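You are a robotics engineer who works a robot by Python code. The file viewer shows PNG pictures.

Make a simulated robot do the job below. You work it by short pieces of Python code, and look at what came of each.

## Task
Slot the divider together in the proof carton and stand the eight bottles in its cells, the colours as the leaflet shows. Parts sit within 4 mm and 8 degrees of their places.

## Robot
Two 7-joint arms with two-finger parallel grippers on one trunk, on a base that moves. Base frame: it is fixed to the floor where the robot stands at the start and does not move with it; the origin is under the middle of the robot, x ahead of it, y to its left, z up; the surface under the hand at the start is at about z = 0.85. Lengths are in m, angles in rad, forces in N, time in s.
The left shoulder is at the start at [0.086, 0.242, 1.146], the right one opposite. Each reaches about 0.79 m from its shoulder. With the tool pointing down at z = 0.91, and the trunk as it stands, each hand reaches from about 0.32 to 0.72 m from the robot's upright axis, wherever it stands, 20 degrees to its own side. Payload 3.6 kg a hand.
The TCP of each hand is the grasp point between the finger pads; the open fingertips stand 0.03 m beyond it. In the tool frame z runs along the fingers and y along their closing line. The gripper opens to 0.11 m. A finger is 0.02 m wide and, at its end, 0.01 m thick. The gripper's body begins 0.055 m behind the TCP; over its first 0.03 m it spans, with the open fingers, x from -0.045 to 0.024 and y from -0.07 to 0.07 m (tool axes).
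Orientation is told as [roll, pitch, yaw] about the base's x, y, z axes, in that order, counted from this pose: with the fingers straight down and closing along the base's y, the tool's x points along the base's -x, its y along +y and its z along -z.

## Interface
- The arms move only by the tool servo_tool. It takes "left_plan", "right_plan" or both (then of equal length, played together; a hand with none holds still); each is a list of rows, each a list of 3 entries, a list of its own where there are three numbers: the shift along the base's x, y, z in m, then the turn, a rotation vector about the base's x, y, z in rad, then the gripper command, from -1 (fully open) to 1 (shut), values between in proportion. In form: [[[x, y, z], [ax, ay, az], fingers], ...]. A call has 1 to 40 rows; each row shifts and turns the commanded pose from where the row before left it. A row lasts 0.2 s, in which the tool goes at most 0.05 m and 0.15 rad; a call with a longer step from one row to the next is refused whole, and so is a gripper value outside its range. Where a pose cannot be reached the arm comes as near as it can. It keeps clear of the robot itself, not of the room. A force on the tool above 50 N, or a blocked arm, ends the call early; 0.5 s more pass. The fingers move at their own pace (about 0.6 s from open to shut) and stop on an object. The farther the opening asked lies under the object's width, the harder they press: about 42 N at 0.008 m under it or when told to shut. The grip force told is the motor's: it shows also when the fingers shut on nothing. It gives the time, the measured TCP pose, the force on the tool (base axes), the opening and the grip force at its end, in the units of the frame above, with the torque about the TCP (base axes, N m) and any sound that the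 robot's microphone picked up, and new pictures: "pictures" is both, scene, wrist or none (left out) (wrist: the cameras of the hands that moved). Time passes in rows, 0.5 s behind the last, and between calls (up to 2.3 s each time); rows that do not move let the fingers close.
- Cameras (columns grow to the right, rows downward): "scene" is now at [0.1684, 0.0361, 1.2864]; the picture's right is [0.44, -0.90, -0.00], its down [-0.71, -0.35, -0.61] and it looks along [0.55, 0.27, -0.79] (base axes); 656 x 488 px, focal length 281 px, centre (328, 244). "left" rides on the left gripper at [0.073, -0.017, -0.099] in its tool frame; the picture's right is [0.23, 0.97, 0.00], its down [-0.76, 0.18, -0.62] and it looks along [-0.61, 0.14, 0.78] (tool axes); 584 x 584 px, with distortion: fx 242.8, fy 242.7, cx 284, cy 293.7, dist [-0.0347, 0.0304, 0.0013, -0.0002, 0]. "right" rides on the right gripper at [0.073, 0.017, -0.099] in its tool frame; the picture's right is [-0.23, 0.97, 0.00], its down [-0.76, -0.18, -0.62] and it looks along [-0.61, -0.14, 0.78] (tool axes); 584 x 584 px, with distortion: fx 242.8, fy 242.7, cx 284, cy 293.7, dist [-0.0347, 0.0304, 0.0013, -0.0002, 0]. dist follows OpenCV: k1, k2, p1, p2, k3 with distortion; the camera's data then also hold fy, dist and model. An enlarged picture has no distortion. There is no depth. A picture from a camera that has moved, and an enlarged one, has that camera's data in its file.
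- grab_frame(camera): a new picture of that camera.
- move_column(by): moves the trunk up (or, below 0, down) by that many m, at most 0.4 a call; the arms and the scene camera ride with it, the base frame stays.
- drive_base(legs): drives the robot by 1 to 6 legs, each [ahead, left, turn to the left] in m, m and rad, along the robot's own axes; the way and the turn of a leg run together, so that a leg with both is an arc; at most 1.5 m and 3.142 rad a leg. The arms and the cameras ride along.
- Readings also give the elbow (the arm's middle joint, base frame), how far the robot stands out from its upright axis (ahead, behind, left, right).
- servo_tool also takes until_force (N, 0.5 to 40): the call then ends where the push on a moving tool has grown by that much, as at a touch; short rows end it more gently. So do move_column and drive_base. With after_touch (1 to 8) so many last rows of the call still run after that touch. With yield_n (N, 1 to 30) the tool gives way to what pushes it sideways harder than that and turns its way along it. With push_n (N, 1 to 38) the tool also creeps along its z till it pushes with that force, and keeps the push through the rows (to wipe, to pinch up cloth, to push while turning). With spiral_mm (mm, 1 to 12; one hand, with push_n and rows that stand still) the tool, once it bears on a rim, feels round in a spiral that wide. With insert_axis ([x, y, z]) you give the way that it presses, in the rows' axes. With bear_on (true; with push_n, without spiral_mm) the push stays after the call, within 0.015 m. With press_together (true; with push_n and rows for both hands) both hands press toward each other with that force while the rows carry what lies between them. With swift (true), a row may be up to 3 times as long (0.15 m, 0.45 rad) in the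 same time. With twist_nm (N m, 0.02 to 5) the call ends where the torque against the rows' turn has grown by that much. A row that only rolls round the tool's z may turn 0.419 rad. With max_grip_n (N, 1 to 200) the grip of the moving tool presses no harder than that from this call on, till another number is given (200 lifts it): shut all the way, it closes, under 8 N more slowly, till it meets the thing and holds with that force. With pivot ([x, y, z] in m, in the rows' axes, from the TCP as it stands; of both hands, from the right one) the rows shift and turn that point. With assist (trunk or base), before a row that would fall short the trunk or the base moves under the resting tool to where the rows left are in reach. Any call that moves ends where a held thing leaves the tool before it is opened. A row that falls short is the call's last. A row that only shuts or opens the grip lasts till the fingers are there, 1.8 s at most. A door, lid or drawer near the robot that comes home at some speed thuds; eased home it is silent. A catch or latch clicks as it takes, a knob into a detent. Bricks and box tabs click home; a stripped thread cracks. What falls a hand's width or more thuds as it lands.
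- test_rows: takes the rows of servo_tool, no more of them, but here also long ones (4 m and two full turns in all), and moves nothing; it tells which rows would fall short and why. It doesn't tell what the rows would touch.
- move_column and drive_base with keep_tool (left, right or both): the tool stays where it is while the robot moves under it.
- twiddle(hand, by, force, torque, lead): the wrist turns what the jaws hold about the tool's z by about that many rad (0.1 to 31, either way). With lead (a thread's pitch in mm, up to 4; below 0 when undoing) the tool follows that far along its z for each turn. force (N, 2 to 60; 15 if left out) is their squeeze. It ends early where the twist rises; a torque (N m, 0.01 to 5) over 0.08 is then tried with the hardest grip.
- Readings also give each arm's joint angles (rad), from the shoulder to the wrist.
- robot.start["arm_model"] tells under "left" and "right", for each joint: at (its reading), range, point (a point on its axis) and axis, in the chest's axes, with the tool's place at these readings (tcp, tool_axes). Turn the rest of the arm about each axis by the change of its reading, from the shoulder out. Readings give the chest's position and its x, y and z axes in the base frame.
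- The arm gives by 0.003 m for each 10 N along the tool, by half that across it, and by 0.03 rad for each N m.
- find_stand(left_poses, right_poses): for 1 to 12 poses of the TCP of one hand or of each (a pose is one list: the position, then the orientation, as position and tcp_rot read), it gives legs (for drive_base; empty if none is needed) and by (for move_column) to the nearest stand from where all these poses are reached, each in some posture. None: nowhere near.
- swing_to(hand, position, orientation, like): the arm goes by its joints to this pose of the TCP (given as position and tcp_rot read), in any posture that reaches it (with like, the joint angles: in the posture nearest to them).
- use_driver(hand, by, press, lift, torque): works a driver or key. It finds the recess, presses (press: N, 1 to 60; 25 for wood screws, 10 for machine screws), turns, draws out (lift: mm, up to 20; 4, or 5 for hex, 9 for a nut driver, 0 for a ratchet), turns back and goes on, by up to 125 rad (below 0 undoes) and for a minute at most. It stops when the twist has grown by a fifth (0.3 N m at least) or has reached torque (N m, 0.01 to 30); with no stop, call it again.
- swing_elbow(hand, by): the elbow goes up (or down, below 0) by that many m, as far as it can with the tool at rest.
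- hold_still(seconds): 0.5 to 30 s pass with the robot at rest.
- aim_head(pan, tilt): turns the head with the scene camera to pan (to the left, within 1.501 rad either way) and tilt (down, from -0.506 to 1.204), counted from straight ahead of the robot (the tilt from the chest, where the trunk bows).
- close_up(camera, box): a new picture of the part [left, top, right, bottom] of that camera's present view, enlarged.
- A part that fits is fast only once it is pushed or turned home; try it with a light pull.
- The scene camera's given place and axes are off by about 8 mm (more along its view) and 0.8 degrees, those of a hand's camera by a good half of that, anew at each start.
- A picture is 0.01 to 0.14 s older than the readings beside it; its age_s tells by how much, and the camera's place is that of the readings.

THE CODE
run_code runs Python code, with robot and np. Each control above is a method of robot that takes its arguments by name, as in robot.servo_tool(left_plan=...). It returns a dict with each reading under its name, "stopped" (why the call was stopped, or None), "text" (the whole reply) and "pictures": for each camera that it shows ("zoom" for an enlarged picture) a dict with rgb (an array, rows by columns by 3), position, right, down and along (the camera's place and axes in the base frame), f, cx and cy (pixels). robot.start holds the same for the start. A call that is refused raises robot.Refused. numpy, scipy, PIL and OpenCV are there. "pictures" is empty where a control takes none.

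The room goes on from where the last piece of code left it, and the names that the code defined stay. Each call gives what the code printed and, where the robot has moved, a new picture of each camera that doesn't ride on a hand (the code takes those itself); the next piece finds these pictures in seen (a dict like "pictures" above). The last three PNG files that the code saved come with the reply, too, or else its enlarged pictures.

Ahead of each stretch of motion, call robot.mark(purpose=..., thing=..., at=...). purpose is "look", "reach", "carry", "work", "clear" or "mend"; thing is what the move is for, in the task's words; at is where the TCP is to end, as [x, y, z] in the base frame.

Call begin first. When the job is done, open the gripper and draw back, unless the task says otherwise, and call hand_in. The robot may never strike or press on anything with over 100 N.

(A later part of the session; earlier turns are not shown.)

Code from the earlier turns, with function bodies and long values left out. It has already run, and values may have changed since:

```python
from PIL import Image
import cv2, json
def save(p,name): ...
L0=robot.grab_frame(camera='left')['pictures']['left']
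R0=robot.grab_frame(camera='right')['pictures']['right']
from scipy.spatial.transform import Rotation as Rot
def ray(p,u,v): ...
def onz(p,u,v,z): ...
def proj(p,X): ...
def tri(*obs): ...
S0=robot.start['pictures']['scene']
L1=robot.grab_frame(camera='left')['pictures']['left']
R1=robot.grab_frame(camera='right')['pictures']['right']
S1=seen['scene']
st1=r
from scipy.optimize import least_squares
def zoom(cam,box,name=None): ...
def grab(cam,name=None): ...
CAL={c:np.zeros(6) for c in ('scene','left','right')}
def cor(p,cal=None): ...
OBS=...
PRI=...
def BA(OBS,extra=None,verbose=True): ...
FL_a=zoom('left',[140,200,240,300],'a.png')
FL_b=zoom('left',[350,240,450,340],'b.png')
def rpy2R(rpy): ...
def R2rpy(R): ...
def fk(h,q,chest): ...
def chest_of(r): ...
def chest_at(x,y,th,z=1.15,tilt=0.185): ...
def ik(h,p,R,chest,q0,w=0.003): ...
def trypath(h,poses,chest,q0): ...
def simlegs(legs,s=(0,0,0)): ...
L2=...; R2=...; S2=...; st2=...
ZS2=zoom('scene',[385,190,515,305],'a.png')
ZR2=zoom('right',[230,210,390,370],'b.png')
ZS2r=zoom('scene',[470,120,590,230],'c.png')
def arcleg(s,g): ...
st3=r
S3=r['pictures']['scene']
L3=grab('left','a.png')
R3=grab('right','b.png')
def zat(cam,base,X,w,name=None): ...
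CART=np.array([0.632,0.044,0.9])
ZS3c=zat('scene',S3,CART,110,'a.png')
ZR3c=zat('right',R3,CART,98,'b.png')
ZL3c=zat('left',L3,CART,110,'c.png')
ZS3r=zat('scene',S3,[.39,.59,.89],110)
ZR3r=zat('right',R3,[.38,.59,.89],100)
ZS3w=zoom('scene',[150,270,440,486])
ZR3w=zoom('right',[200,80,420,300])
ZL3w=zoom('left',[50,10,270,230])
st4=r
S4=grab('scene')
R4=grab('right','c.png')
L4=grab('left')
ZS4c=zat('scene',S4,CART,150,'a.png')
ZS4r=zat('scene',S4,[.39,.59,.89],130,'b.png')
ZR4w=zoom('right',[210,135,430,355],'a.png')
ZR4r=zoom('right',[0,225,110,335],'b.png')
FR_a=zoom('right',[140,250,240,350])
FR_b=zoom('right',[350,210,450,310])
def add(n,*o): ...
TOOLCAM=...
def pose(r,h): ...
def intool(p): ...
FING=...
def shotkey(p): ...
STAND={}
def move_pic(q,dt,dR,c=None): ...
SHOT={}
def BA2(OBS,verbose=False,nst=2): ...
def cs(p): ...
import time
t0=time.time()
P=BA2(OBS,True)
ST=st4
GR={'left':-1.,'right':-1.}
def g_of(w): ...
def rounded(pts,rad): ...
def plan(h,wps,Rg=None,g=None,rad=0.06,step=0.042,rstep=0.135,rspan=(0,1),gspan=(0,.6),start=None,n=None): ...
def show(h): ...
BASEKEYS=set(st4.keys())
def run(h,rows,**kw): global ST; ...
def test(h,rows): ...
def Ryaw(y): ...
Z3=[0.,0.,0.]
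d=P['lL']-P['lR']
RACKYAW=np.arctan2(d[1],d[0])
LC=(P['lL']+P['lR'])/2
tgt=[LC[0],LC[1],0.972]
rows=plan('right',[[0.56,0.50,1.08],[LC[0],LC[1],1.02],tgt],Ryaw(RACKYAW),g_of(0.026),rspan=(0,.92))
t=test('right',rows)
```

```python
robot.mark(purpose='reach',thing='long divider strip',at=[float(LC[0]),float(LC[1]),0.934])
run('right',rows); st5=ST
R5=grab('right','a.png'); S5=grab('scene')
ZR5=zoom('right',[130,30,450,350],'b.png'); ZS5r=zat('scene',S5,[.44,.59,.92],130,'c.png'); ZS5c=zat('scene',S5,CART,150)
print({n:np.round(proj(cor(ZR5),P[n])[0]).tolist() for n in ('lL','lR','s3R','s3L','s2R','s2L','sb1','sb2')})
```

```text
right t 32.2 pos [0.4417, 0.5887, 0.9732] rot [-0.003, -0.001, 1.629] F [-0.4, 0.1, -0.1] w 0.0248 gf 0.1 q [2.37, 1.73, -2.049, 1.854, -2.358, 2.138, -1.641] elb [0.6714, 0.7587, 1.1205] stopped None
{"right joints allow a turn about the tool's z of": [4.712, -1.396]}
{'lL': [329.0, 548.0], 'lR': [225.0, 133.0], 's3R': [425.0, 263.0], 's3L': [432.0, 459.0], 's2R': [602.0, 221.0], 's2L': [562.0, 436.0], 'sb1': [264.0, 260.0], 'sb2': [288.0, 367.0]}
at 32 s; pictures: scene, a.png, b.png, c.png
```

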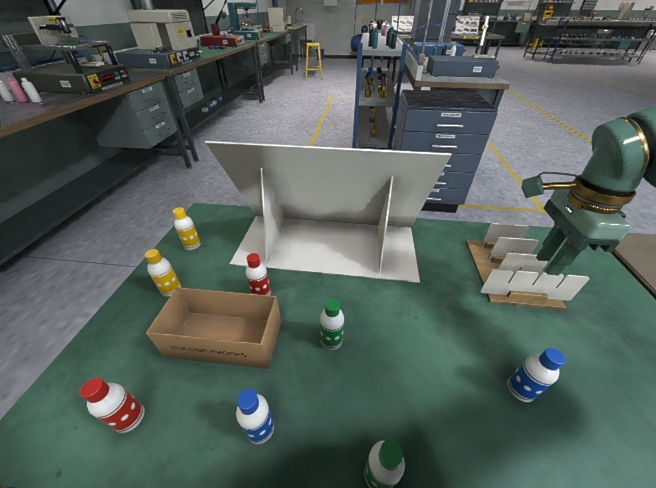

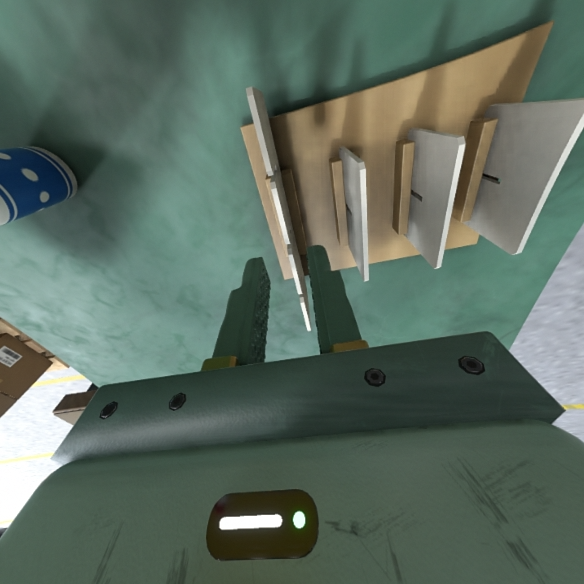

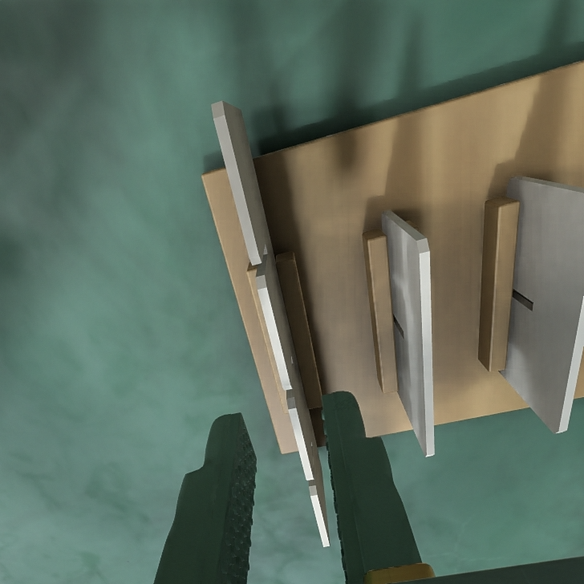

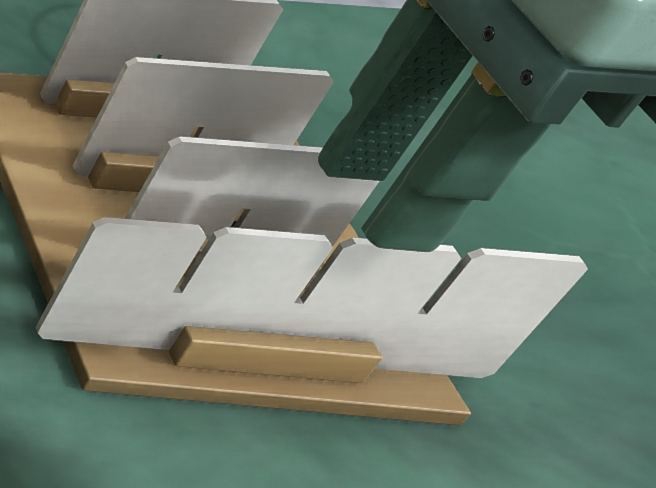

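```python
ZR5a=zoom('right',[230,70,390,230],'a.png'); ZR5b=zoom('right',[270,190,450,370],'b.png'); ZR5c=zoom('right',[380,80,584,284],'c.png')
for p in (R5,ZR5,ZR5a,ZR5c): print(p['position'],p['along'],p['age_s'])
for p in (S4,S5,ZS5r): print(p['position'],p['along'])
print(st5['chest position'],st5['robot x, y, heading'])
print(fk('right',st5['right_joint angles'],chest_of(st5))[0],R2rpy(fk('right',st5['right_joint angles'],chest_of(st5))[1]))
```

```text
[0.4284 0.5147 1.0719] [ 0.1082  0.6133 -0.7824] 0.022
[0.4284 0.5147 1.0719] [ 0.1082  0.6133 -0.7824] 0.022
[0.4284 0.5147 1.0719] [ 0.1082  0.6133 -0.7824] 0.022
[0.4284 0.5147 1.0719] [ 0.1082  0.6133 -0.7824] 0.022
[0.8701 0.2661 1.3041] [-0.7392 -0.1382 -0.6592]
[0.87   0.2663 1.3038] [-0.7392 -0.1384 -0.6591]
[0.87   0.2663 1.3038] [-0.7392 -0.1384 -0.6591]
[0.9848, 0.2981, 1.1495] [1.0406, 0.3378, -2.555]
[0.4414 0.5875 0.9732] [-0.004   0.0021  1.6309]
at 32 s; pictures: a.png, b.png, c.png
```

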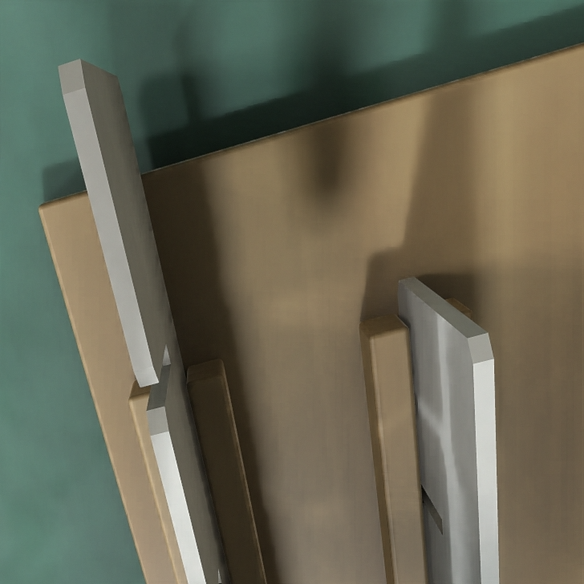

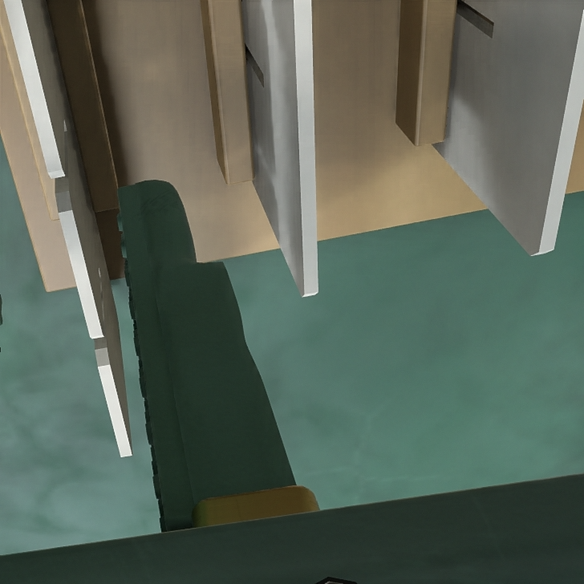

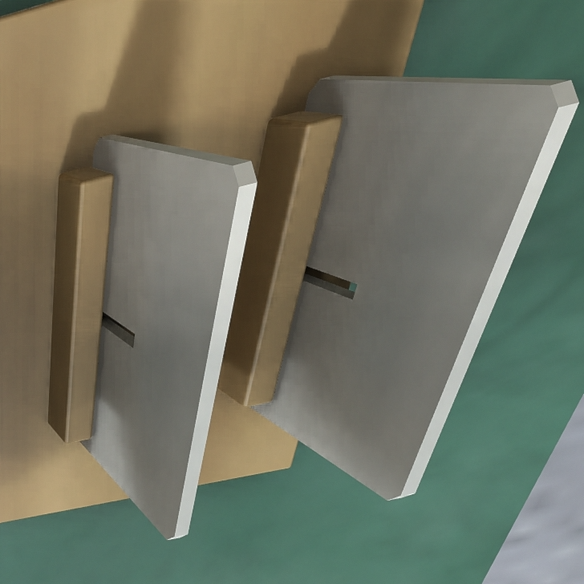

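```python
add('lR',(ZR5a,74,92),(ZS5r,104,221)); add('lL',(ZR5b,126,456),(ZS5r,580,259))
add('s3R',(ZR5a,483,361),(ZS5r,181,140)); add('s3L',(ZR5b,311,293))
add('s2R',(ZR5c,248,185),(ZS5r,137,61)); add('s2L',(ZR5c,181,536),(ZR5b,547,251),(ZS5r,327,73))
add('s1R',(ZR5c,569,105)); add('s1L',(ZR5c,408,495))
add('sb1',(ZS5r,178,292)); add('sb2',(ZS5r,299,303)); add('sb3',(ZS5r,423,314))
OBS['flNR']=[o for o in OBS['flNR'] if o[0] is not ZR2]
P=BA2(OBS,True)
for k,v in SHOT.items(): print(k[0],np.array(k[1:4]),v)
```

```text
scene 1142 {'redN': (-0.2, 2.8)}
scene 1672 {'FL': (-2.0, -2.2), 'botFL': (-2.1, -0.1)}
scene 635 {'blueM': (0.5, 2.5), 'redF': (1.0, 2.1)}
right 637 {'blueM': (0.5, 2.7)}
scene 281 {'tabFR': (-2.2, 0.3)}
left 638 {'blueL': (1.1, 2.1)}
scene 1246 {'blueL': (0.4, -2.2)}
scene 1523 {'rk2': (1.3, 3.2)}
scene 1142 {'rk2': (-2.1, -0.2), 's2R': (3.5, 0.6)}
scene 1413 {'s3R': (-2.1, -0.8)}
fing [-1.6872 -0.4604]
fing [-0.7378 -0.0459]
fing [ 0.11   -0.8228]
fing [0.2636 0.7787]
fing [0.6813 0.8372]
fing [-0.0268  1.4281]
fing [-1.2659  0.3033]
fing [-0.4702 -2.6315]
scene [ 0.0012 -0.0022  0.0063  0.0114  0.0061  0.0014] [0.0007 0.001  0.0012 0.0013 0.0013 0.0013]
left [-0.0058  0.0025 -0.0015  0.0007 -0.001  -0.0077] [0.0003 0.0007 0.0013 0.0016 0.0016 0.0013]
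right [-0.0016 -0.0039 -0.0003  0.0003 -0.0039 -0.0006] [0.0003 0.0006 0.0013 0.0012 0.0013 0.0013]
finger [0.0094 0.0559 0.0298] stands [-0.0005 -0.0002 -0.0009 -0.0007 -0.0006  0.0008]
NL [0.5796 0.1265 0.9233] [0.0007 0.0005 0.0015]
NR [ 0.5926 -0.0508  0.9235] [0.0009 0.0006 0.0015]
FL [0.6691 0.1332 0.9237] [0.0007 0.0005 0.0015]
FR [ 0.6823 -0.0443  0.9238] [0.0009 0.0006 0.0015]
redN [0.5237 0.0669 0.9523] [0.0008 0.0005 0.0015]
greenN [0.6007 0.2257 0.9525] [0.0006 0.0005 0.0015]
blueM [0.7513 0.1507 0.9524] [0.0006 0.0005 0.0015]
greenF [0.7734 0.3162 0.9524] [0.0006 0.0006 0.0015]
redF [ 0.772  -0.0368  0.9523] [0.0008 0.0006 0.0015]
yelF [ 0.5475 -0.119   0.9524] [0.001  0.0007 0.0015]
yelN [ 0.4099 -0.1514  0.9524] [0.0013 0.0009 0.0015]
blueL [0.6287 0.5254 0.9523] [0.0008 0.0009 0.0015]
TL [0.3918 0.3845 1.1152] [0.0007 0.0009 0.0015]
TR [ 0.4161 -0.035   1.1152] [0.0011 0.0007 0.0016]
BR [ 0.2641 -0.0421  0.8635] [0.0013 0.0011 0.0046]
rk1 [0.2665 0.6465 0.8577] [0.0007 0.0013 0.0017]
rk2 [0.2753 0.508  0.8559] [0.0007 0.0011 0.0018]
s1L [0.2881 0.617  0.9243] [0.0007 0.0009 0.0015]
s2L [0.338  0.62   0.9242] [0.0006 0.0009 0.0015]
s3L [0.388  0.6229 0.9243] [0.0006 0.0009 0.0015]
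lL [0.4351 0.6697 0.9243] [0.0006 0.0009 0.0015]
s1R [0.2928 0.5411 0.9241] [0.0006 0.0009 0.0014]
s2R [0.3429 0.5442 0.9243] [0.0006 0.0008 0.0015]
s3R [0.3928 0.5472 0.9242] [0.0006 0.0008 0.0014]
lR [0.4453 0.5066 0.9242] [0.0005 0.0007 0.0014]
tabFR [ 0.8742 -0.2149  0.8467] [0.0011 0.0011 0.002 ]
tabNR [ 0.229  -0.2549  0.8458] [0.0016 0.0024 0.0048]
sb1 [0.444  0.5448 0.8904] [0.0009 0.001  0.0017]
sb2 [0.4417 0.5886 0.8908] [0.001  0.0011 0.0017]
sb3 [0.4391 0.6326 0.8909] [0.0011 0.0012 0.0018]
flNR [ 0.5945 -0.0488  0.854 ] [0.0013 0.0013 0.0026]
flNL [0.5844 0.1227 0.8573] [0.0013 0.001  0.0026]
botFL [0.6691 0.1329 0.8494] [0.0008 0.0006 0.0018]
stR [ 0.4573 -0.0326  0.8529] [0.0012 0.0007 0.0018]
stL [0.4324 0.3877 0.8512] [0.0012 0.0009 0.0019]
scene [0.0893 0.0361 1.59  ] [ 0.0002 -0.0002 -0.0001 -0.0006 -0.0007 -0.0011]
left [0.3752 0.2576 1.564 ] [ 0.0001  0.0004 -0.0006  0.0005 -0.0002 -0.0009]
right [ 0.2733 -0.0324  1.5587] [-0.0001 -0.0001  0.0001 -0.0002 -0.0001  0.001 ]
scene [ 1.0807 -0.4327  1.59  ] [ 0.     -0.0001 -0.0001 -0.0004 -0.0012  0.0004]
right [ 0.9908 -0.2593  1.5586] [-0.      0.0001  0.0001  0.0004  0.0001 -0.0004]
scene [0.9359 0.3097 1.607 ] [ 0.0004 -0.0003  0.0002 -0.0001  0.0003  0.0007]
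right [0.7968 0.2149 1.5591] [-0.0001 -0.0004 -0.0001 -0.0015  0.0005  0.0002]
left [ 0.8702 -0.0851  1.5642] [ 0.0001  0.     -0.0001  0.0001 -0.0009 -0.0002]
scene [0.8701 0.2661 1.3041] [ 0.0001 -0.0003 -0.     -0.0001  0.      0.0006]
right [0.7954 0.2129 1.2589] [ 0.      0.0003  0.0006  0.0005 -0.0002 -0.0013]
left [0.376  0.2576 1.263 ] [-0.0005 -0.      0.0012  0.0005  0.0007  0.0004]
left [ 0.8711 -0.0847  1.2642] [-0.0002  0.0002  0.0003  0.0005  0.002   0.0007]
right [ 0.2727 -0.033   1.2595] [-0.0002  0.0004 -0.0004 -0.0003  0.0013 -0.0001]
scene [0.1684 0.0361 1.2864] [ 0.0006 -0.0005  0.0001 -0.0008 -0.0003 -0.001 ]
right [0.4284 0.5147 1.0719] [-0.0002  0.0008 -0.0003  0.0002  0.0007  0.0007]
scene [0.87   0.2663 1.3038] [-0.0001 -0.0001 -0.     -0.0012  0.0003  0.0002]
at 32 s; pictures: none, as the robot has not moved
```

```python
LC=(P['lL']+P['lR'])/2
p0,R0_=pose(ST,'right'); p0=p0+np.array([-0.0002,0.0008,-0.0003])
rows=plan('right',[[LC[0],LC[1],0.9345]],Ryaw(RACKYAW),start=(p0,R0_),step=0.016)
rows+=[[Z3,Z3,1.0]]
run('right',rows,max_grip_n=15); st6=ST
R6=grab('right'); S6=grab('scene')
ZR6=zoom('right',[150,30,450,330],'a.png'); ZS6r=zat('scene',S6,[.44,.59,.91],130,'b.png')
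print(ST['right_ft_torque'])
```

```text
right t 34.9 pos [0.4399, 0.5894, 0.9343] rot [0.001, -0.001, 1.641] F [0.7, 0.8, 0.5] w 0.0021 gf 42.0 q [2.327, 1.738, -2.131, 1.854, -2.295, 1.953, -1.553] elb [0.6759, 0.7585, 1.1184] stopped None
{"right joints allow a turn about the tool's z of": [4.712, -1.396]}
[-0.04, 0.02, -0.05]
at 35 s; pictures: scene, a.png, b.png
```

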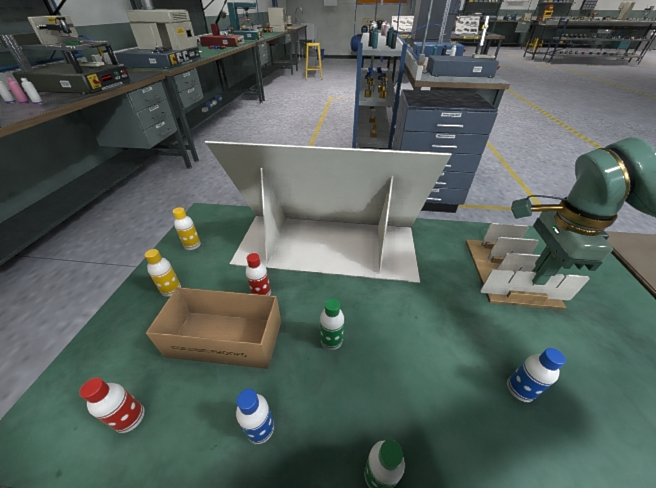

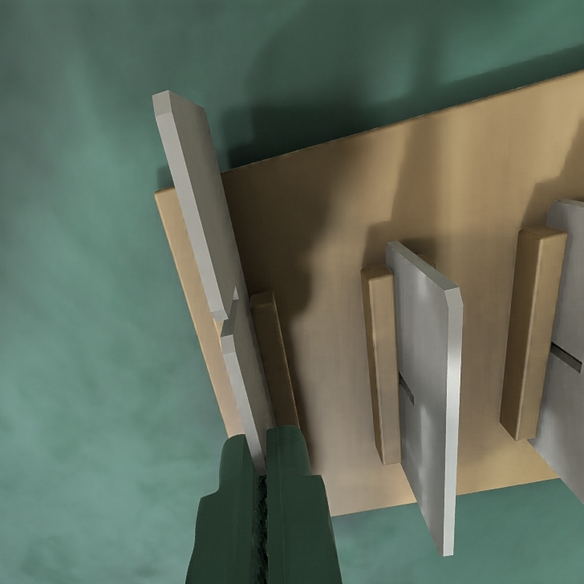

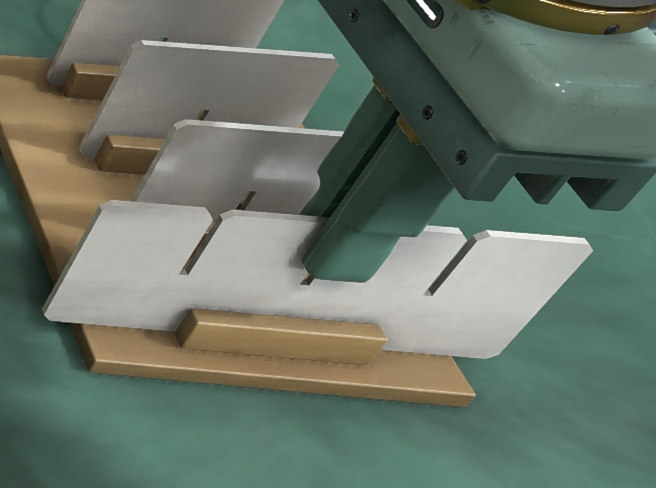

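```python
CC=np.mean([P[k] for k in ('NL','NR','FL','FR')],0); d=P['NL']+P['FL']-P['NR']-P['FR']; CYAW=np.arctan2(d[1],d[0]); print(CC,CYAW)
p0,_=pose(ST,'right')
rows=plan('right',[[p0[0],p0[1],1.04],[0.595,0.43,1.075],[CC[0],CC[1],1.065],[CC[0],CC[1],1.010]],Ryaw(CYAW),rad=[0.07,0.12,0.05],rspan=(.2,.9))
print(len(rows),np.round(p0+np.cumsum([r_[0] for r_ in rows],0),3))
t=test('right',rows)
if 'every row' in t['text']:
    robot.mark(purpose='carry',thing='long divider strip',at=[float(CC[0]),float(CC[1]),0.931])
    run('right',rows); st7=ST
    R7=grab('right'); S7=grab('scene')
    ZR7=zoom('right',[110,30,430,350],'a.png'); ZS7=zat('scene',S7,[.631,.05,.93],170,'b.png')
```

```text
[0.6309 0.0411 0.9236] 1.644268215852161
20 [[0.44  0.589 0.947]
 [0.44  0.589 0.979]
 [0.448 0.581 1.017]
 [0.468 0.56  1.042]
 [0.495 0.533 1.052]
 [0.522 0.504 1.059]
 [0.548 0.474 1.064]
 [0.568 0.44  1.068]
 [0.585 0.404 1.071]
 [0.597 0.366 1.072]
 [0.604 0.327 1.072]
 [0.608 0.287 1.071]
 [0.612 0.247 1.07 ]
 [0.616 0.208 1.069]
 [0.619 0.168 1.068]
 [0.623 0.128 1.067]
 [0.627 0.088 1.066]
 [0.63  0.053 1.052]
 [0.631 0.042 1.023]
 [0.631 0.041 1.01 ]]
20 rows: every row is in reach
right t 39.9 pos [0.63, 0.0402, 1.0114] rot [-0.002, 0.002, 1.64] F [-0.4, -0.1, -0.4] w 0.0027 gf 16.8 q [1.998, 0.106, -1.726, 1.396, -1.868, 1.792, -0.353] elb [0.577, 0.326, 1.2189] stopped None
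{"right joints allow a turn about the tool's z of": [3.84, -2.618]}
at 40 s; pictures: scene, a.png, b.png
```

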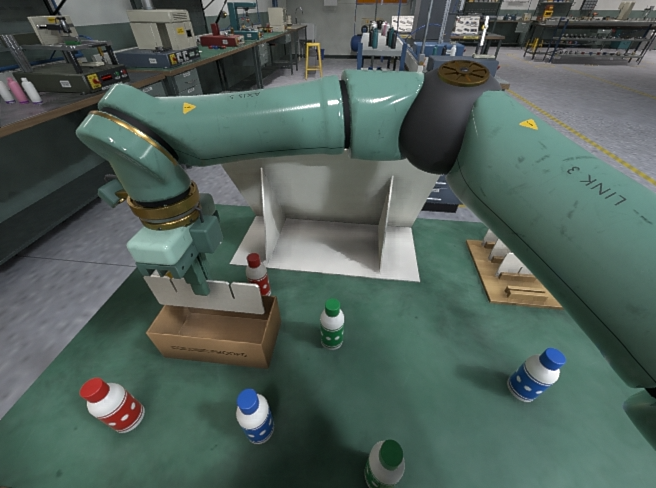

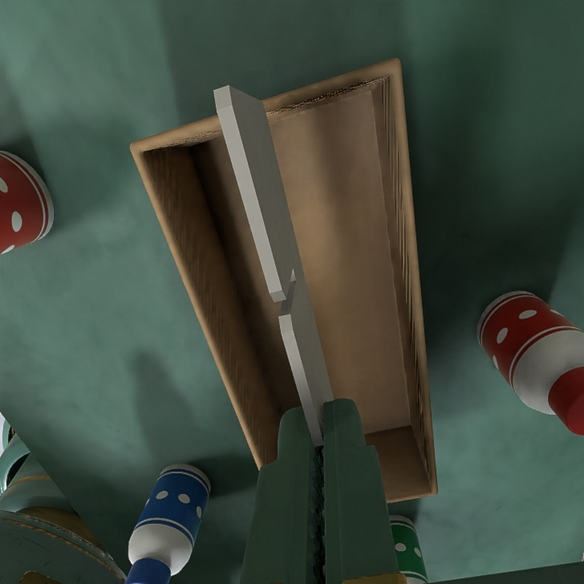

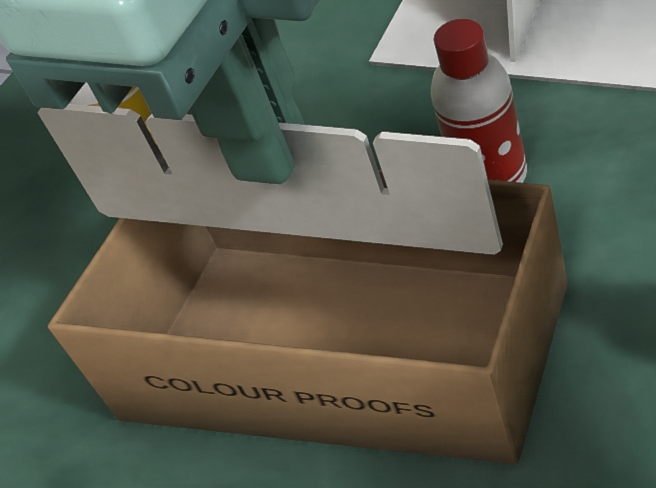

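```python
ZR7a=zoom('right',[170,50,340,220],'a.png'); ZR7b=zoom('right',[230,170,380,320],'b.png'); L7=grab('left'); ZL7=zoom('left',[0,40,210,250],'c.png')
```

```text
at 40 s; pictures: a.png, b.png, c.png
```

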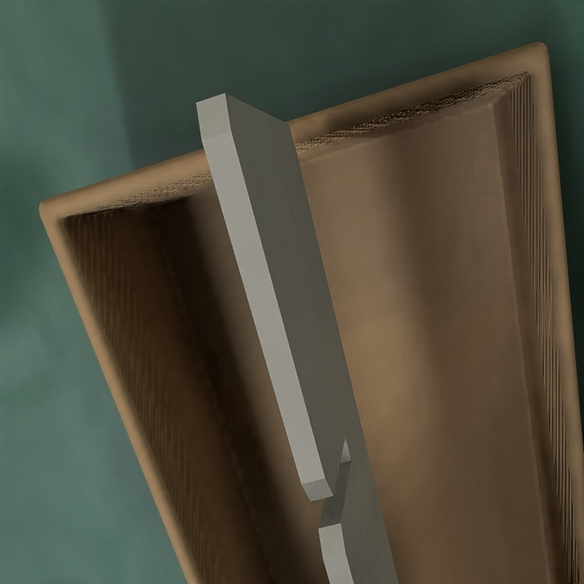

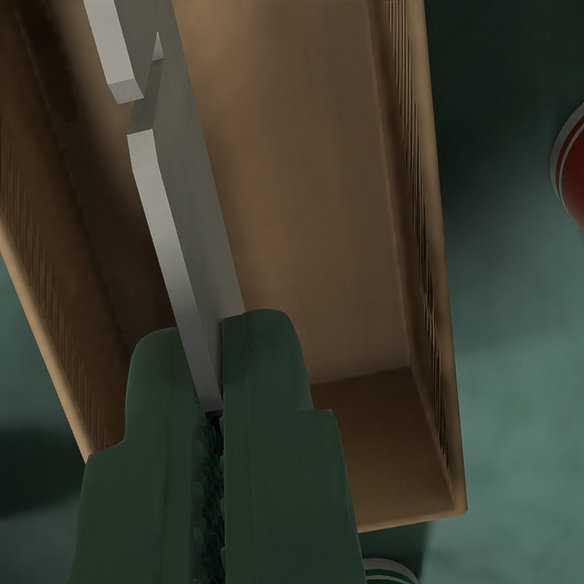

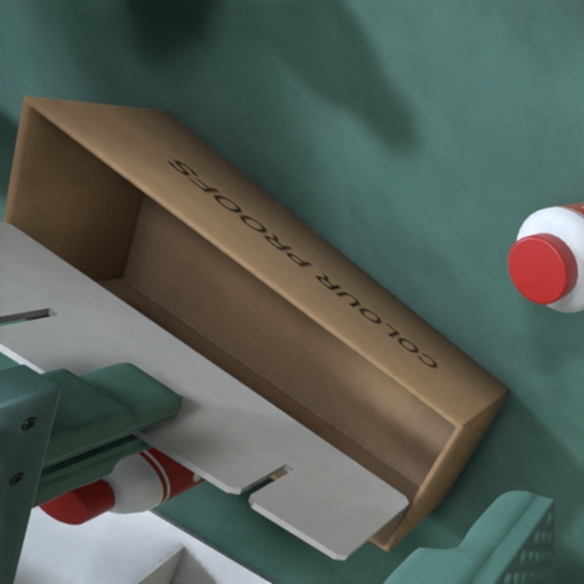

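```python
RC=Rot.from_euler('z',CYAW-np.pi/2).as_matrix()   # carton axes: x to the robot, y long axis
DIM=dict(A=.045,B=.0892,Hc=.0742,w=.003,fl=.003,L=.085,H=.067,c=.003,t=.0015,p=.044,s=.002,W=.041)
DSD=dict(A=.0004,B=.0004,Hc=.001,w=.0005,fl=.001,L=.0005,H=.001,c=.0003,t=.0002,p=.0003,s=.0003,W=.0005)
def fit(obs,bodies,free=(),fixedpts=[],rep=True):
    # obs: (picture, body or 'C' (carton) or 'W' (world point name), expression, u, v)
    shots=[]; 
    for o in obs:
        if shotkey(o[0]) not in shots: shots.append(shotkey(o[0]))
    bn=list(bodies); free=list(free); nb=6*len(bn); ns=6*len(shots)
    x0=np.concatenate([np.concatenate([bodies[b][0] for b in bn]) if bn else [],np.zeros(ns),[DIM[k] for k in free]])
    def res(x,rep=False):
        D=dict(DIM); D.update(zip(free,x[nb+ns:])); sh=x[nb:nb+ns].reshape(-1,6); out=[]; cache={}
        for p,b,ex,u,v in obs:
            if id(p) not in cache:
                s=sh[shots.index(shotkey(p))]; cache[id(p)]=move_pic(cor(p),s[:3],Rot.from_rotvec(s[3:]).as_matrix())
            if b=='W': X=P[ex]
            else:
                X=np.array(eval(ex,{},D),float)
                if b!='C': i=bn.index(b); X=Rot.from_rotvec(x[6*i+3:6*i+6]).apply(X)+x[6*i:6*i+3]
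                X=CC+RC@X
            e=proj(cache[id(p)],X)[0]-[u,v]; out.append(e/np.hypot(.8,p['f']*.0006))
            if rep and np.abs(e).max()>2: print('  resid',p['cam'],b,ex,np.round(e,1))
        out.append((sh/([.001]*3+[.002]*3)).ravel()); out.append(np.array([(D[k]-DIM[k])/DSD[k] for k in free]))
        for i,b in enumerate(bn): out.append((x[6*i:6*i+6]-bodies[b][0])/bodies[b][1])
        return np.concatenate(out)
    s=least_squares(res,x0,loss='soft_l1',x_scale=.01); res(s.x,rep); sd=np.sqrt(np.diag(np.linalg.inv(s.jac.T@s.jac)))
    out={}
    for i,b in enumerate(bn): out[b]=s.x[6*i:6*i+6]; print(b,'mm',np.round(out[b][:3]*1e3,2),'mrad',np.round(out[b][3:]*1e3,1),'sd',np.round(sd[6*i:6*i+6]*1e3,1))
    for k,v in zip(shots,s.x[nb:nb+ns].reshape(-1,6)): SHOT[k]=v; out[k[0]]=v; print(' shot',k[0],np.round(v*1e3,1))
    out['dim']=dict(zip(free,s.x[nb+ns:])); 
    if free: print({k:round(float(v)*1e3,2) for k,v in out['dim'].items()})
    return out
LOOSE=np.array([.01]*3+[.03]*3)
o7=[(ZS7,'L','t,-L,-c',37,111),(ZS7,'L','t,-L,c-H',100,211),(ZS7,'L','t,c-L,-H',110,216),(ZS7,'L','t,L-c,-H',493,254),(ZS7,'L','t,L,c-H',501,251),(ZS7,'L','0,L-c,0',471,141),(ZS7,'L','t,-p,-H/2',168,174),(ZS7,'L','t,p,-H/2',385,194),
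(ZR7a,'L','t,-L,-c',196,102),(ZR7a,'L','-t,-L,-c',225,93),(ZR7a,'L','t,c-L,0',201,139),(ZR7a,'L','-t,c-L,0',230,131),(ZR7a,'L','-t,-L,c-H',288,121),(ZR7a,'L','-t,-p-s-c,0',324,479),(ZR7a,'L','t,-p-s-c,0',302,483),(ZR7a,'L','-t,-p-s,-c',333,495),(ZR7a,'L','-t,-p+s,-c',341,523),(ZR7a,'L','t,-p+s,-c',319,528),(ZR7a,'L','-t,-p+s,-H/2',351,461),(ZR7a,'L','-t,-p-s,-H/2',345,438),
(ZL7,'L','t,-p,-H/2',289,468),(ZL7,'L','t,p,-H/2',53,312),(ZL7,'L','t,-L,c-H',410,503),(ZL7,'L','t,-L,-c',346,556),(ZL7,'L','t,c-L,0',335,555),(ZL7,'L','t,-p+s,-c',241,490),
(ZS7,'C','A,-B,0',48,325),(ZS7,'C','A,B,0',493,372),(ZS7,'C','-A,B,0',550,185),(ZS7,'C','A,B,-Hc',519,464),(ZS7,'C','w-A,w-B,fl-Hc',217,248),(ZS7,'W','redN',458,36),
(ZR7a,'C','A,-B,0',37,204),(ZR7a,'C','-A,-B,0',548,39),(ZR7a,'C','A-w,w-B,0',62,218),(ZR7a,'C','w-A,w-B,0',528,72),(ZR7b,'C','-A,B,0',468,515),(ZR7b,'C','w-A,B-w,fl-Hc',411,368),
(ZL7,'C','A,B,0',24,96),(ZL7,'C','A,-B,0',464,425),(ZL7,'C','-A,-B,0',388,552),(ZL7,'C','A,-B,-Hc',511,391),(ZL7,'C','w-A,B-w,fl-Hc',124,279),(ZL7,'W','redF',538,270)]
f7=fit(o7,{'L':(np.array([0,0,.078,0,0,0]),LOOSE)},free=[k for k in DIM if k!='W'])
```

```text
resid left C A,-B,0 [-0.6  2.1]
  resid left W redF [-0.8  2.2]
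L mm [-1.1  -2.79 78.06] mrad [-7.1  1.1 -1.8] sd [0.2 0.2 0.4 2.5 2.7 1.7]
 shot scene [-0.  -0.2 -0.  -0.5 -0.1  0.2]
 shot right [-0.1 -0.  -0.5 -1.3 -0.5  0.1]
 shot left [-0.6 -0.5 -0.2  1.3 -0.2 -1.3]
{'A': 45.08, 'B': 89.25, 'Hc': 73.08, 'w': 3.18, 'fl': 4.26, 'L': 84.96, 'H': 66.65, 'c': 3.02, 't': 1.47, 'p': 44.18, 's': 1.77}
at 40 s; pictures: none, as the robot has not moved
```

```python
DIM.update(A=.0451,B=.08925,Hc=.0735,w=.003,fl=.004,L=.085,H=.0667,c=.003,t=.0015,p=.04418,s=.0018)
def crow(d,rv=Z3,g=None,h='right'): return [(RC@(np.array(d)*1e-3)).tolist(),(RC@(np.array(rv)*1e-3)).tolist(),GR[h] if g is None else g]
rows=[crow([1.1,2.7,-4],[5,-1,1.8])]+[crow([0,0,-4.85]) for i in range(15)]
run('right',rows,until_force=4); st8=ST
S8=grab('scene'); ZS8=zat('scene',S8,[.631,.05,.91],160,'a.png'); ZR8=zoom('right',[130,20,450,340],'b.png'); ZL8=zoom('left',[0,40,210,250],'c.png')
```

```text
right t 43.5 pos [0.6293, 0.0432, 0.9345] rot [0.0, -0.007, 1.64] F [0.7, 0.0, 0.2] w 0.0027 gf 16.3 q [1.861, 0.106, -1.785, 1.424, -1.937, 1.669, -0.265] elb [0.5694, 0.3216, 1.1711] stopped None
{"right joints allow a turn about the tool's z of": [3.665, -2.793]}
at 43 s; pictures: scene, a.png, b.png, c.png
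```

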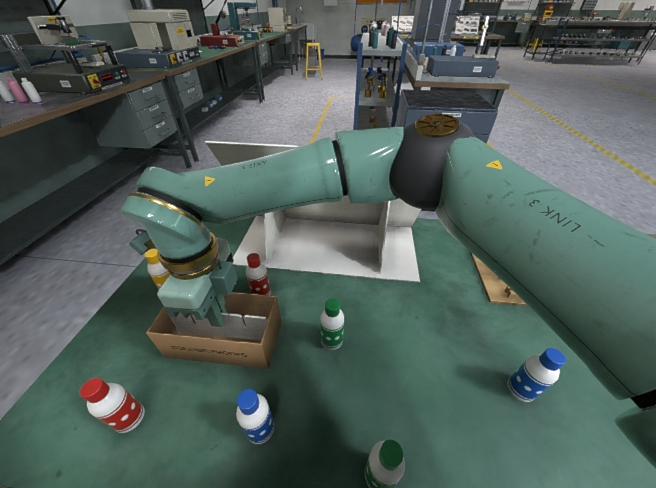

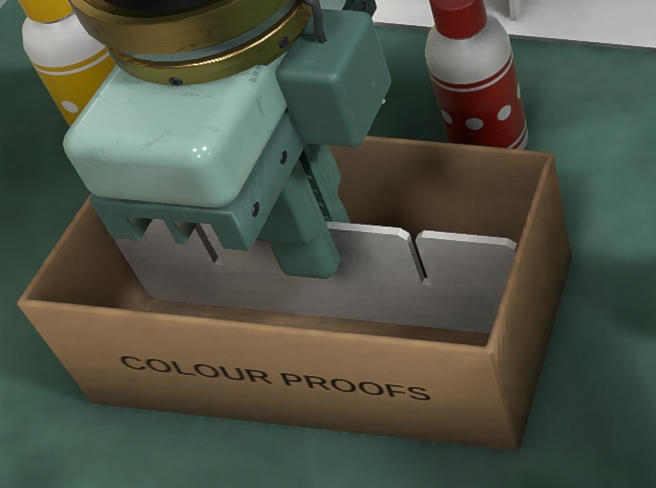

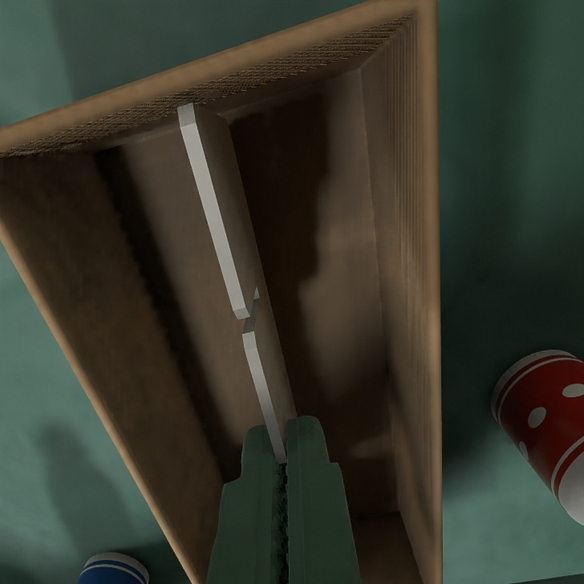

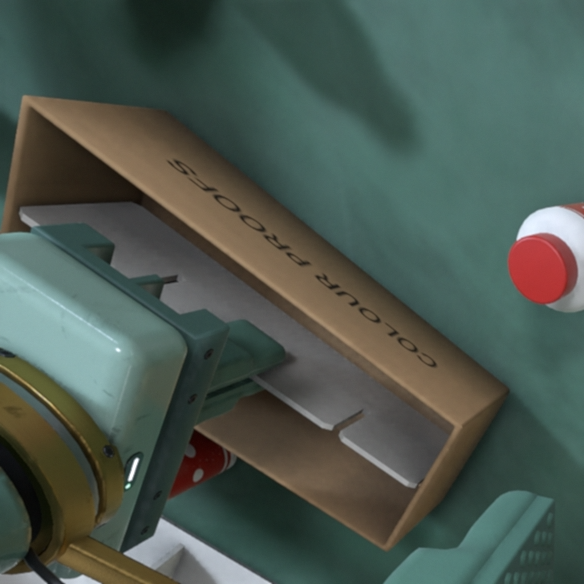

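```python
def repose(old,new):
    q=dict(old)
    for k in ('position','right','down','along'): q[k]=new[k]
    return q
ZR8a=repose(ZR7a,ZR8)
o8=[(ZR8a,)+o[1:] for o in o7 if o[0] is ZR7a and o[1]=='L']+[(ZL8,)+o[1:] for o in o7 if o[0] is ZL7 and o[1]!='L']+[
(ZR8,'L','t,-L,-c',178,107),(ZR8,'L','-t,-L,-c',193,102),(ZR8,'C','w-A,w-B,0',418,10),(ZR8,'C','w-A,w-B,fl-Hc',360,69),(ZR8,'C','w-A,B-w,fl-Hc',399,511),(ZR8,'C','A-w,w-B,fl-Hc',93,152),
(ZS8,'C','A,-B,0',17,302),(ZS8,'C','A,B,0',492,352),(ZS8,'C','-A,B,0',554,153),(ZS8,'C','A,B,-Hc',520,451),(ZS8,'L','t,-p,-H/2',220,264),(ZS8,'L','t,p,-H/2',426,285),(ZS8,'L','0,L-c,0',509,241),(ZS8,'L','0,p+s+c,0',425,234),(ZS8,'L','0,p-s-c,0',401,231),
(ZL8,'L','t,-p,-H/2',362,412),(ZL8,'L','t,p,-H/2',177,278),(ZL8,'L','t,c-L,0',409,484),(ZL8,'L','t,L,-c',22,206)]
ZR8w=zoom('right',[60,0,480,420],'a.png')
f8=fit(o8,{'L':(np.array([0,0,.001,0,0,0]),LOOSE)},free=['w','fl'])
```

```text
resid right L -t,-p-s,-H/2 [-0.1 -2.2]
  resid left C A,-B,0 [-0.9  2. ]
  resid left L t,-p,-H/2 [ 5.4 -0.7]
  resid left L t,p,-H/2 [ 5.4 -0.2]
  resid left L t,c-L,0 [-0.1 -2.2]
L mm [-0.03  0.73  1.01] mrad [ 2.8  2.4 -2.4] sd [0.2 0.2 0.4 2.7 2.9 2. ]
 shot right [-1.1  0.6  0.4 -0.6  0.2  2.4]
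 shot left [-0.5  0.5 -0.1  1.5 -1.1 -1.6]
 shot scene [ 0.1 -0.5 -0.2 -0.1  0.7  1.5]
{'w': 3.11, 'fl': 4.01}
at 43 s; pictures: a.png
```

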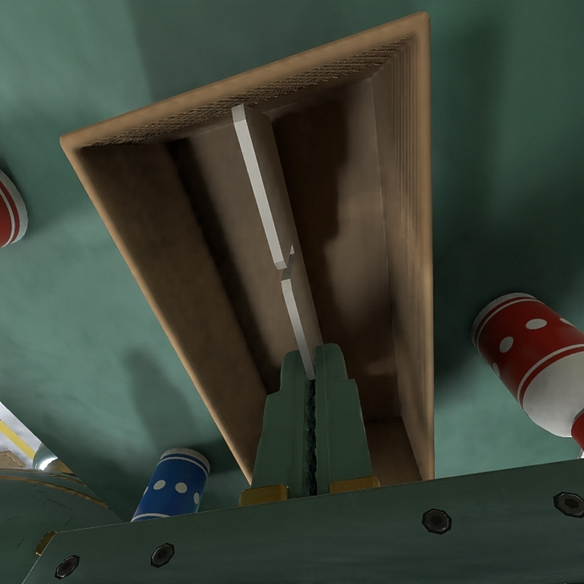

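```python
rows=[crow([0,-0.5,-1.5],[-2,-1.5,2])]+[crow([0,0,-1.0]) for i in range(6)]
run('right',rows,until_force=2); st9=ST; print(ST['text'])
S9=grab('scene'); ZS9=zat('scene',S8,[.631,.05,.91],160,'a.png'); ZR9=zoom('right',[60,0,480,420],'b.png')
```

```text
right t 45.0 pos [0.6315, 0.0423, 0.9305] rot [0.0, -0.005, 1.641] F [0.3, 0.0, 1.6] w 0.0027 gf 16.5 q [1.852, 0.105, -1.787, 1.421, -1.943, 1.66, -0.26] elb [0.5721, 0.3219, 1.1697] stopped stopped in row 5 (right hand): the force on the tool changed by as much as was asked; the commanded pose now lies on the row's line, as far along as the tool got
{"right joints allow a turn about the tool's z of": [3.665, -2.793], 'stopped in row 5 (right hand)': "the force on the tool changed by as much as was asked; the commanded pose now lies on the row's line, as far along as the tool got"}
t: 45.0
left_position: [0.8196, -0.1402, 1.1645]
left_tcp_rot: [-0.001, 0.005, -2.557]
left_force: [-0.4, 0.1, -0.2]
left_ft_torque: [0.01, 0.01, -0.01]
left_width: 0.11
left_finger_force: 0.1
left_joint angles: [2.609, 0.885, -2.014, 1.798, 2.848, -2.108, 1.552]
left_elbow: [1.0995, -0.1861, 1.3029]
right_position: [0.6315, 0.0423, 0.9305]
right_tcp_rot: [0.0, -0.005, 1.641]
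right_force: [0.3, 0.0, 1.6]
right_ft_torque: [-0.09, 0.01, -0.01]
right_width: 0.0027
right_finger_force: 16.5
right_joint angles: [1.852, 0.105, -1.787, 1.421, -1.943, 1.66, -0.26]
right_elbow: [0.5721, 0.3219, 1.1697]
right joints allow a turn about the tool's z of: [3.665, -2.793]
trunk travel left (down, up): [-0.263, 0.5]
robot x, y, heading: [1.0406, 0.3378, -2.555]
stands out: [0.58, 0.323, 0.542, 0.311]
chest position: [0.9848, 0.2978, 1.1494]
chest axes: [[-0.8194, -0.5432, -0.1832], [0.5526, -0.8335, -0.0001], [-0.1526, -0.1013, 0.9831]]
head pan, tilt: [-0.4, 0.719]
stopped in row 5 (right hand): the force on the tool changed by as much as was asked; the commanded pose now lies on the row's line, as far along as the tool got
at 45 s; pictures: scene, a.png, b.png
```

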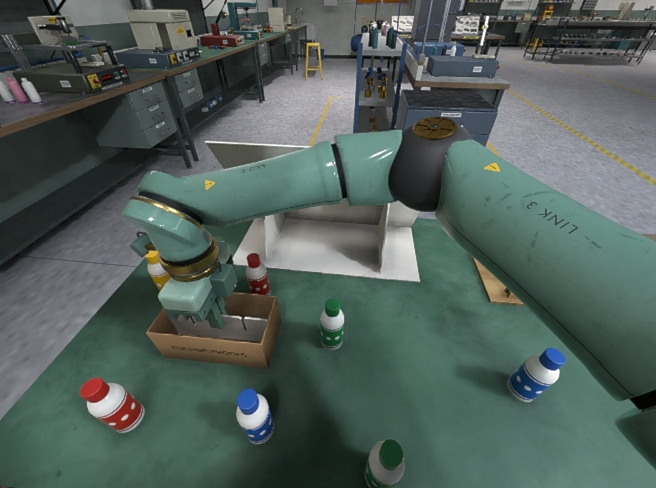

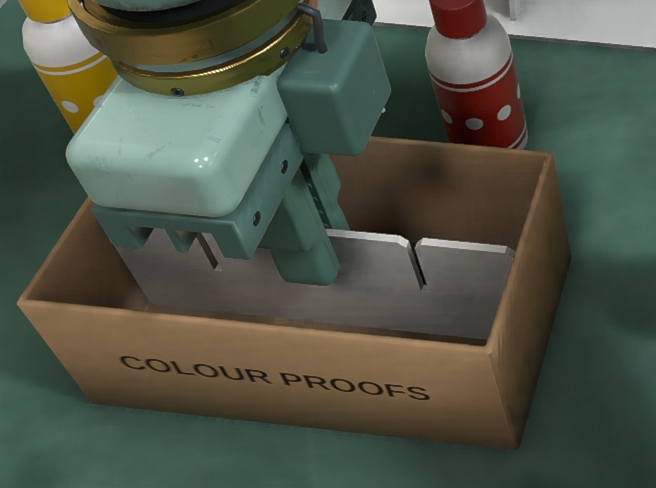

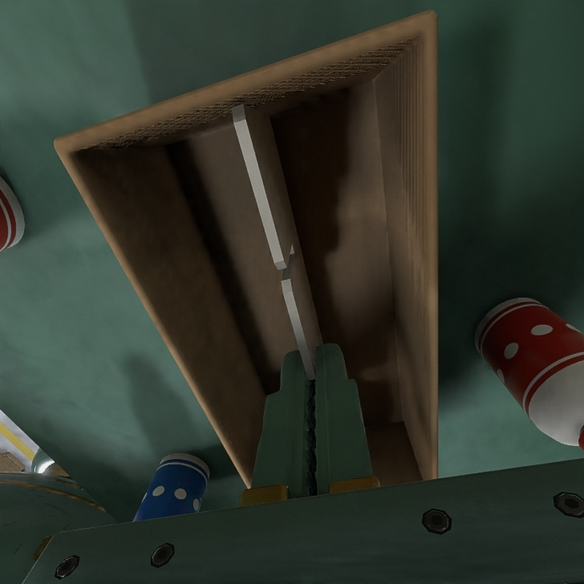

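```python
robot.mark(purpose='clear',thing='long divider strip',at=[0.631,0.042,0.98])
run('right',[[Z3,Z3,g_of(0.014)]]); st10=ST
S10=grab('scene'); ZS10=zat('scene',S8,[.631,.05,.91],160,'a.png'); ZR10=zoom('right',[60,0,480,420],'b.png')
```

```text
right t 45.7 pos [0.6316, 0.0427, 0.9303] rot [-0.002, -0.004, 1.645] F [-0.4, -0.5, -0.8] w 0.0145 gf 0.0 q [1.852, 0.106, -1.787, 1.424, -1.941, 1.658, -0.265] elb [0.5729, 0.3216, 1.1681] stopped None
{'left_mean force': [-0.2, -0.44, 0.08], 'right_mean force': [0.36, 0.28, 0.55], "right joints allow a turn about the tool's z of": [3.665, -2.793]}
at 46 s; pictures: scene, a.png, b.png
```

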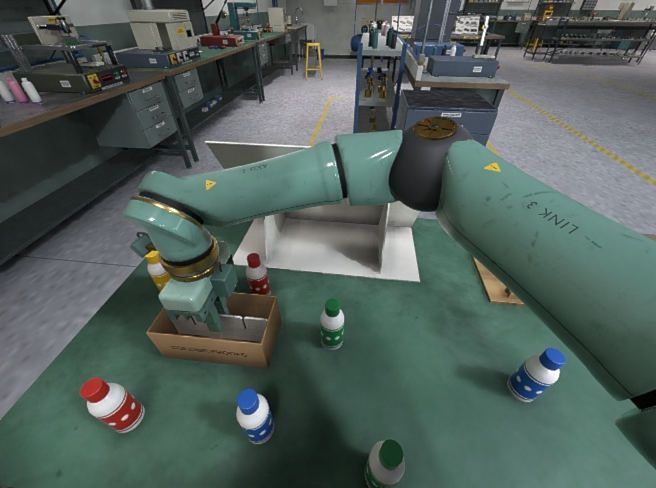

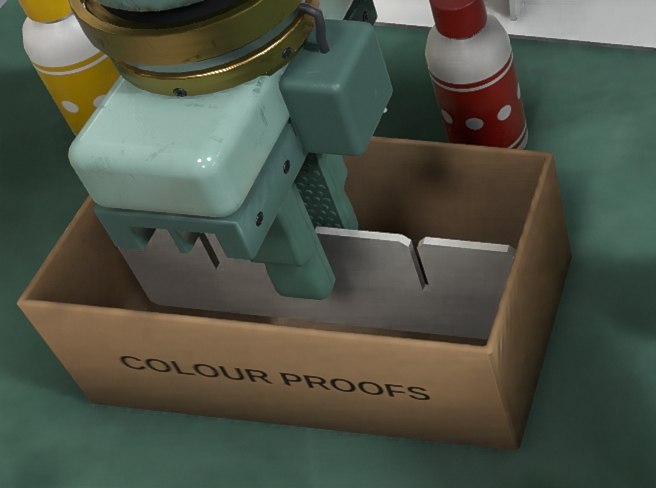

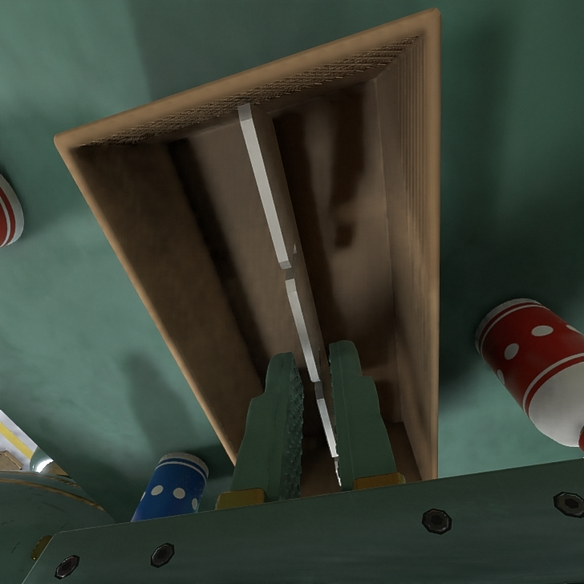

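```python
ZS11=zat('scene',S8,[.631,.05,.91],160,'a.png'); ZR11=zoom('right',[60,0,480,420],'b.png'); ZR11a=zoom('right',[230,220,370,360],'c.png')
```

```text
at 46 s; pictures: a.png, b.png, c.png
```

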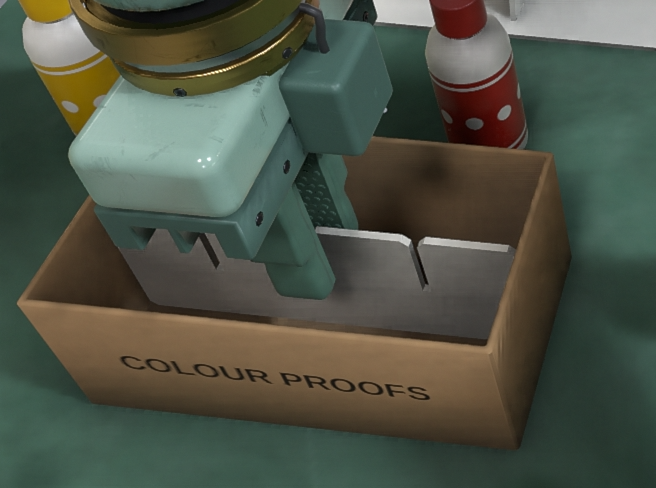

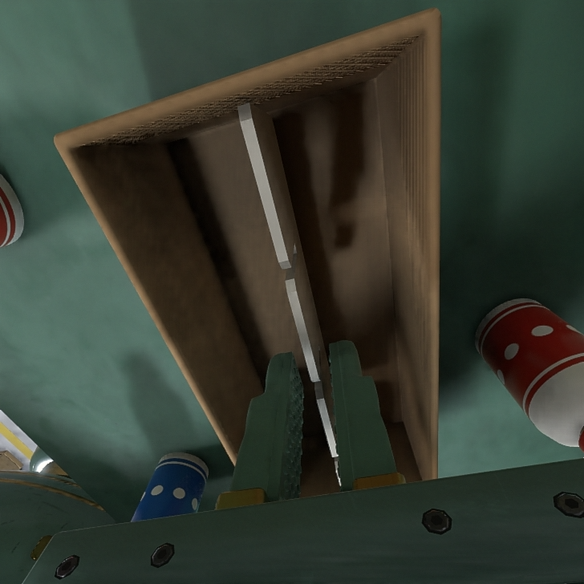

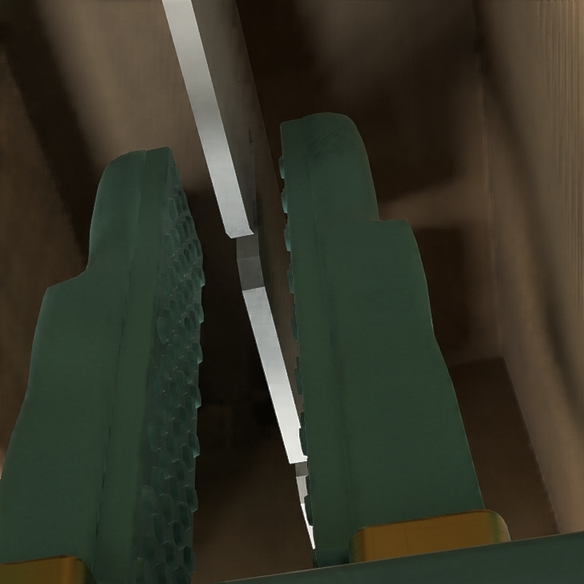

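```python
ST=robot.hold_still(seconds=1.5); show('right')
ZS12=zat('scene',S8,[.631,.05,.91],160,'a.png'); ZR12=zoom('right',[60,0,480,420]); ZR12a=zoom('right',[230,220,370,360],'c.png')
def shift(a,b,box):
    l,t,r_,bb=box; A=cv2.cvtColor(a['rgb'],cv2.COLOR_RGB2GRAY).astype(np.float32); B=cv2.cvtColor(b['rgb'],cv2.COLOR_RGB2GRAY).astype(np.float32)
    m=cv2.matchTemplate(B[t-12:bb+12,l-12:r_+12],A[t:bb,l:r_],cv2.TM_CCOEFF_NORMED); y,x=np.unravel_index(m.argmax(),m.shape)
    f=lambda a,b,c:0.5*(a-c)/(a-2*b+c)
    try: return round(x-12+f(*m[y,x-1:x+2]),2),round(y-12+f(*m[y-1:y+2,x]),2),round(float(m.max()),2)
    except Exception: return x-12,y-12,float(m.max())
print(shift(ZS9,ZS10,(380,222,470,290)),shift(ZS10,ZS12,(380,222,470,290)),shift(ZR11a,ZR12a,(215,200,275,330)))
```

```text
right t 47.2 pos [0.6316, 0.0427, 0.9303] rot [-0.002, -0.004, 1.645] F [-0.9, -0.6, 0.1] w 0.0145 gf 0.0 q [1.852, 0.106, -1.787, 1.424, -1.941, 1.658, -0.265] elb [0.5729, 0.3216, 1.1681] stopped None
(np.float64(2.06), np.float64(-1.01), 0.99) (np.float64(-0.16), np.float64(0.9), 0.99) (np.float64(-4.74), np.float64(0.09), 0.99)
at 47 s; pictures: scene, a.png, c.png
```

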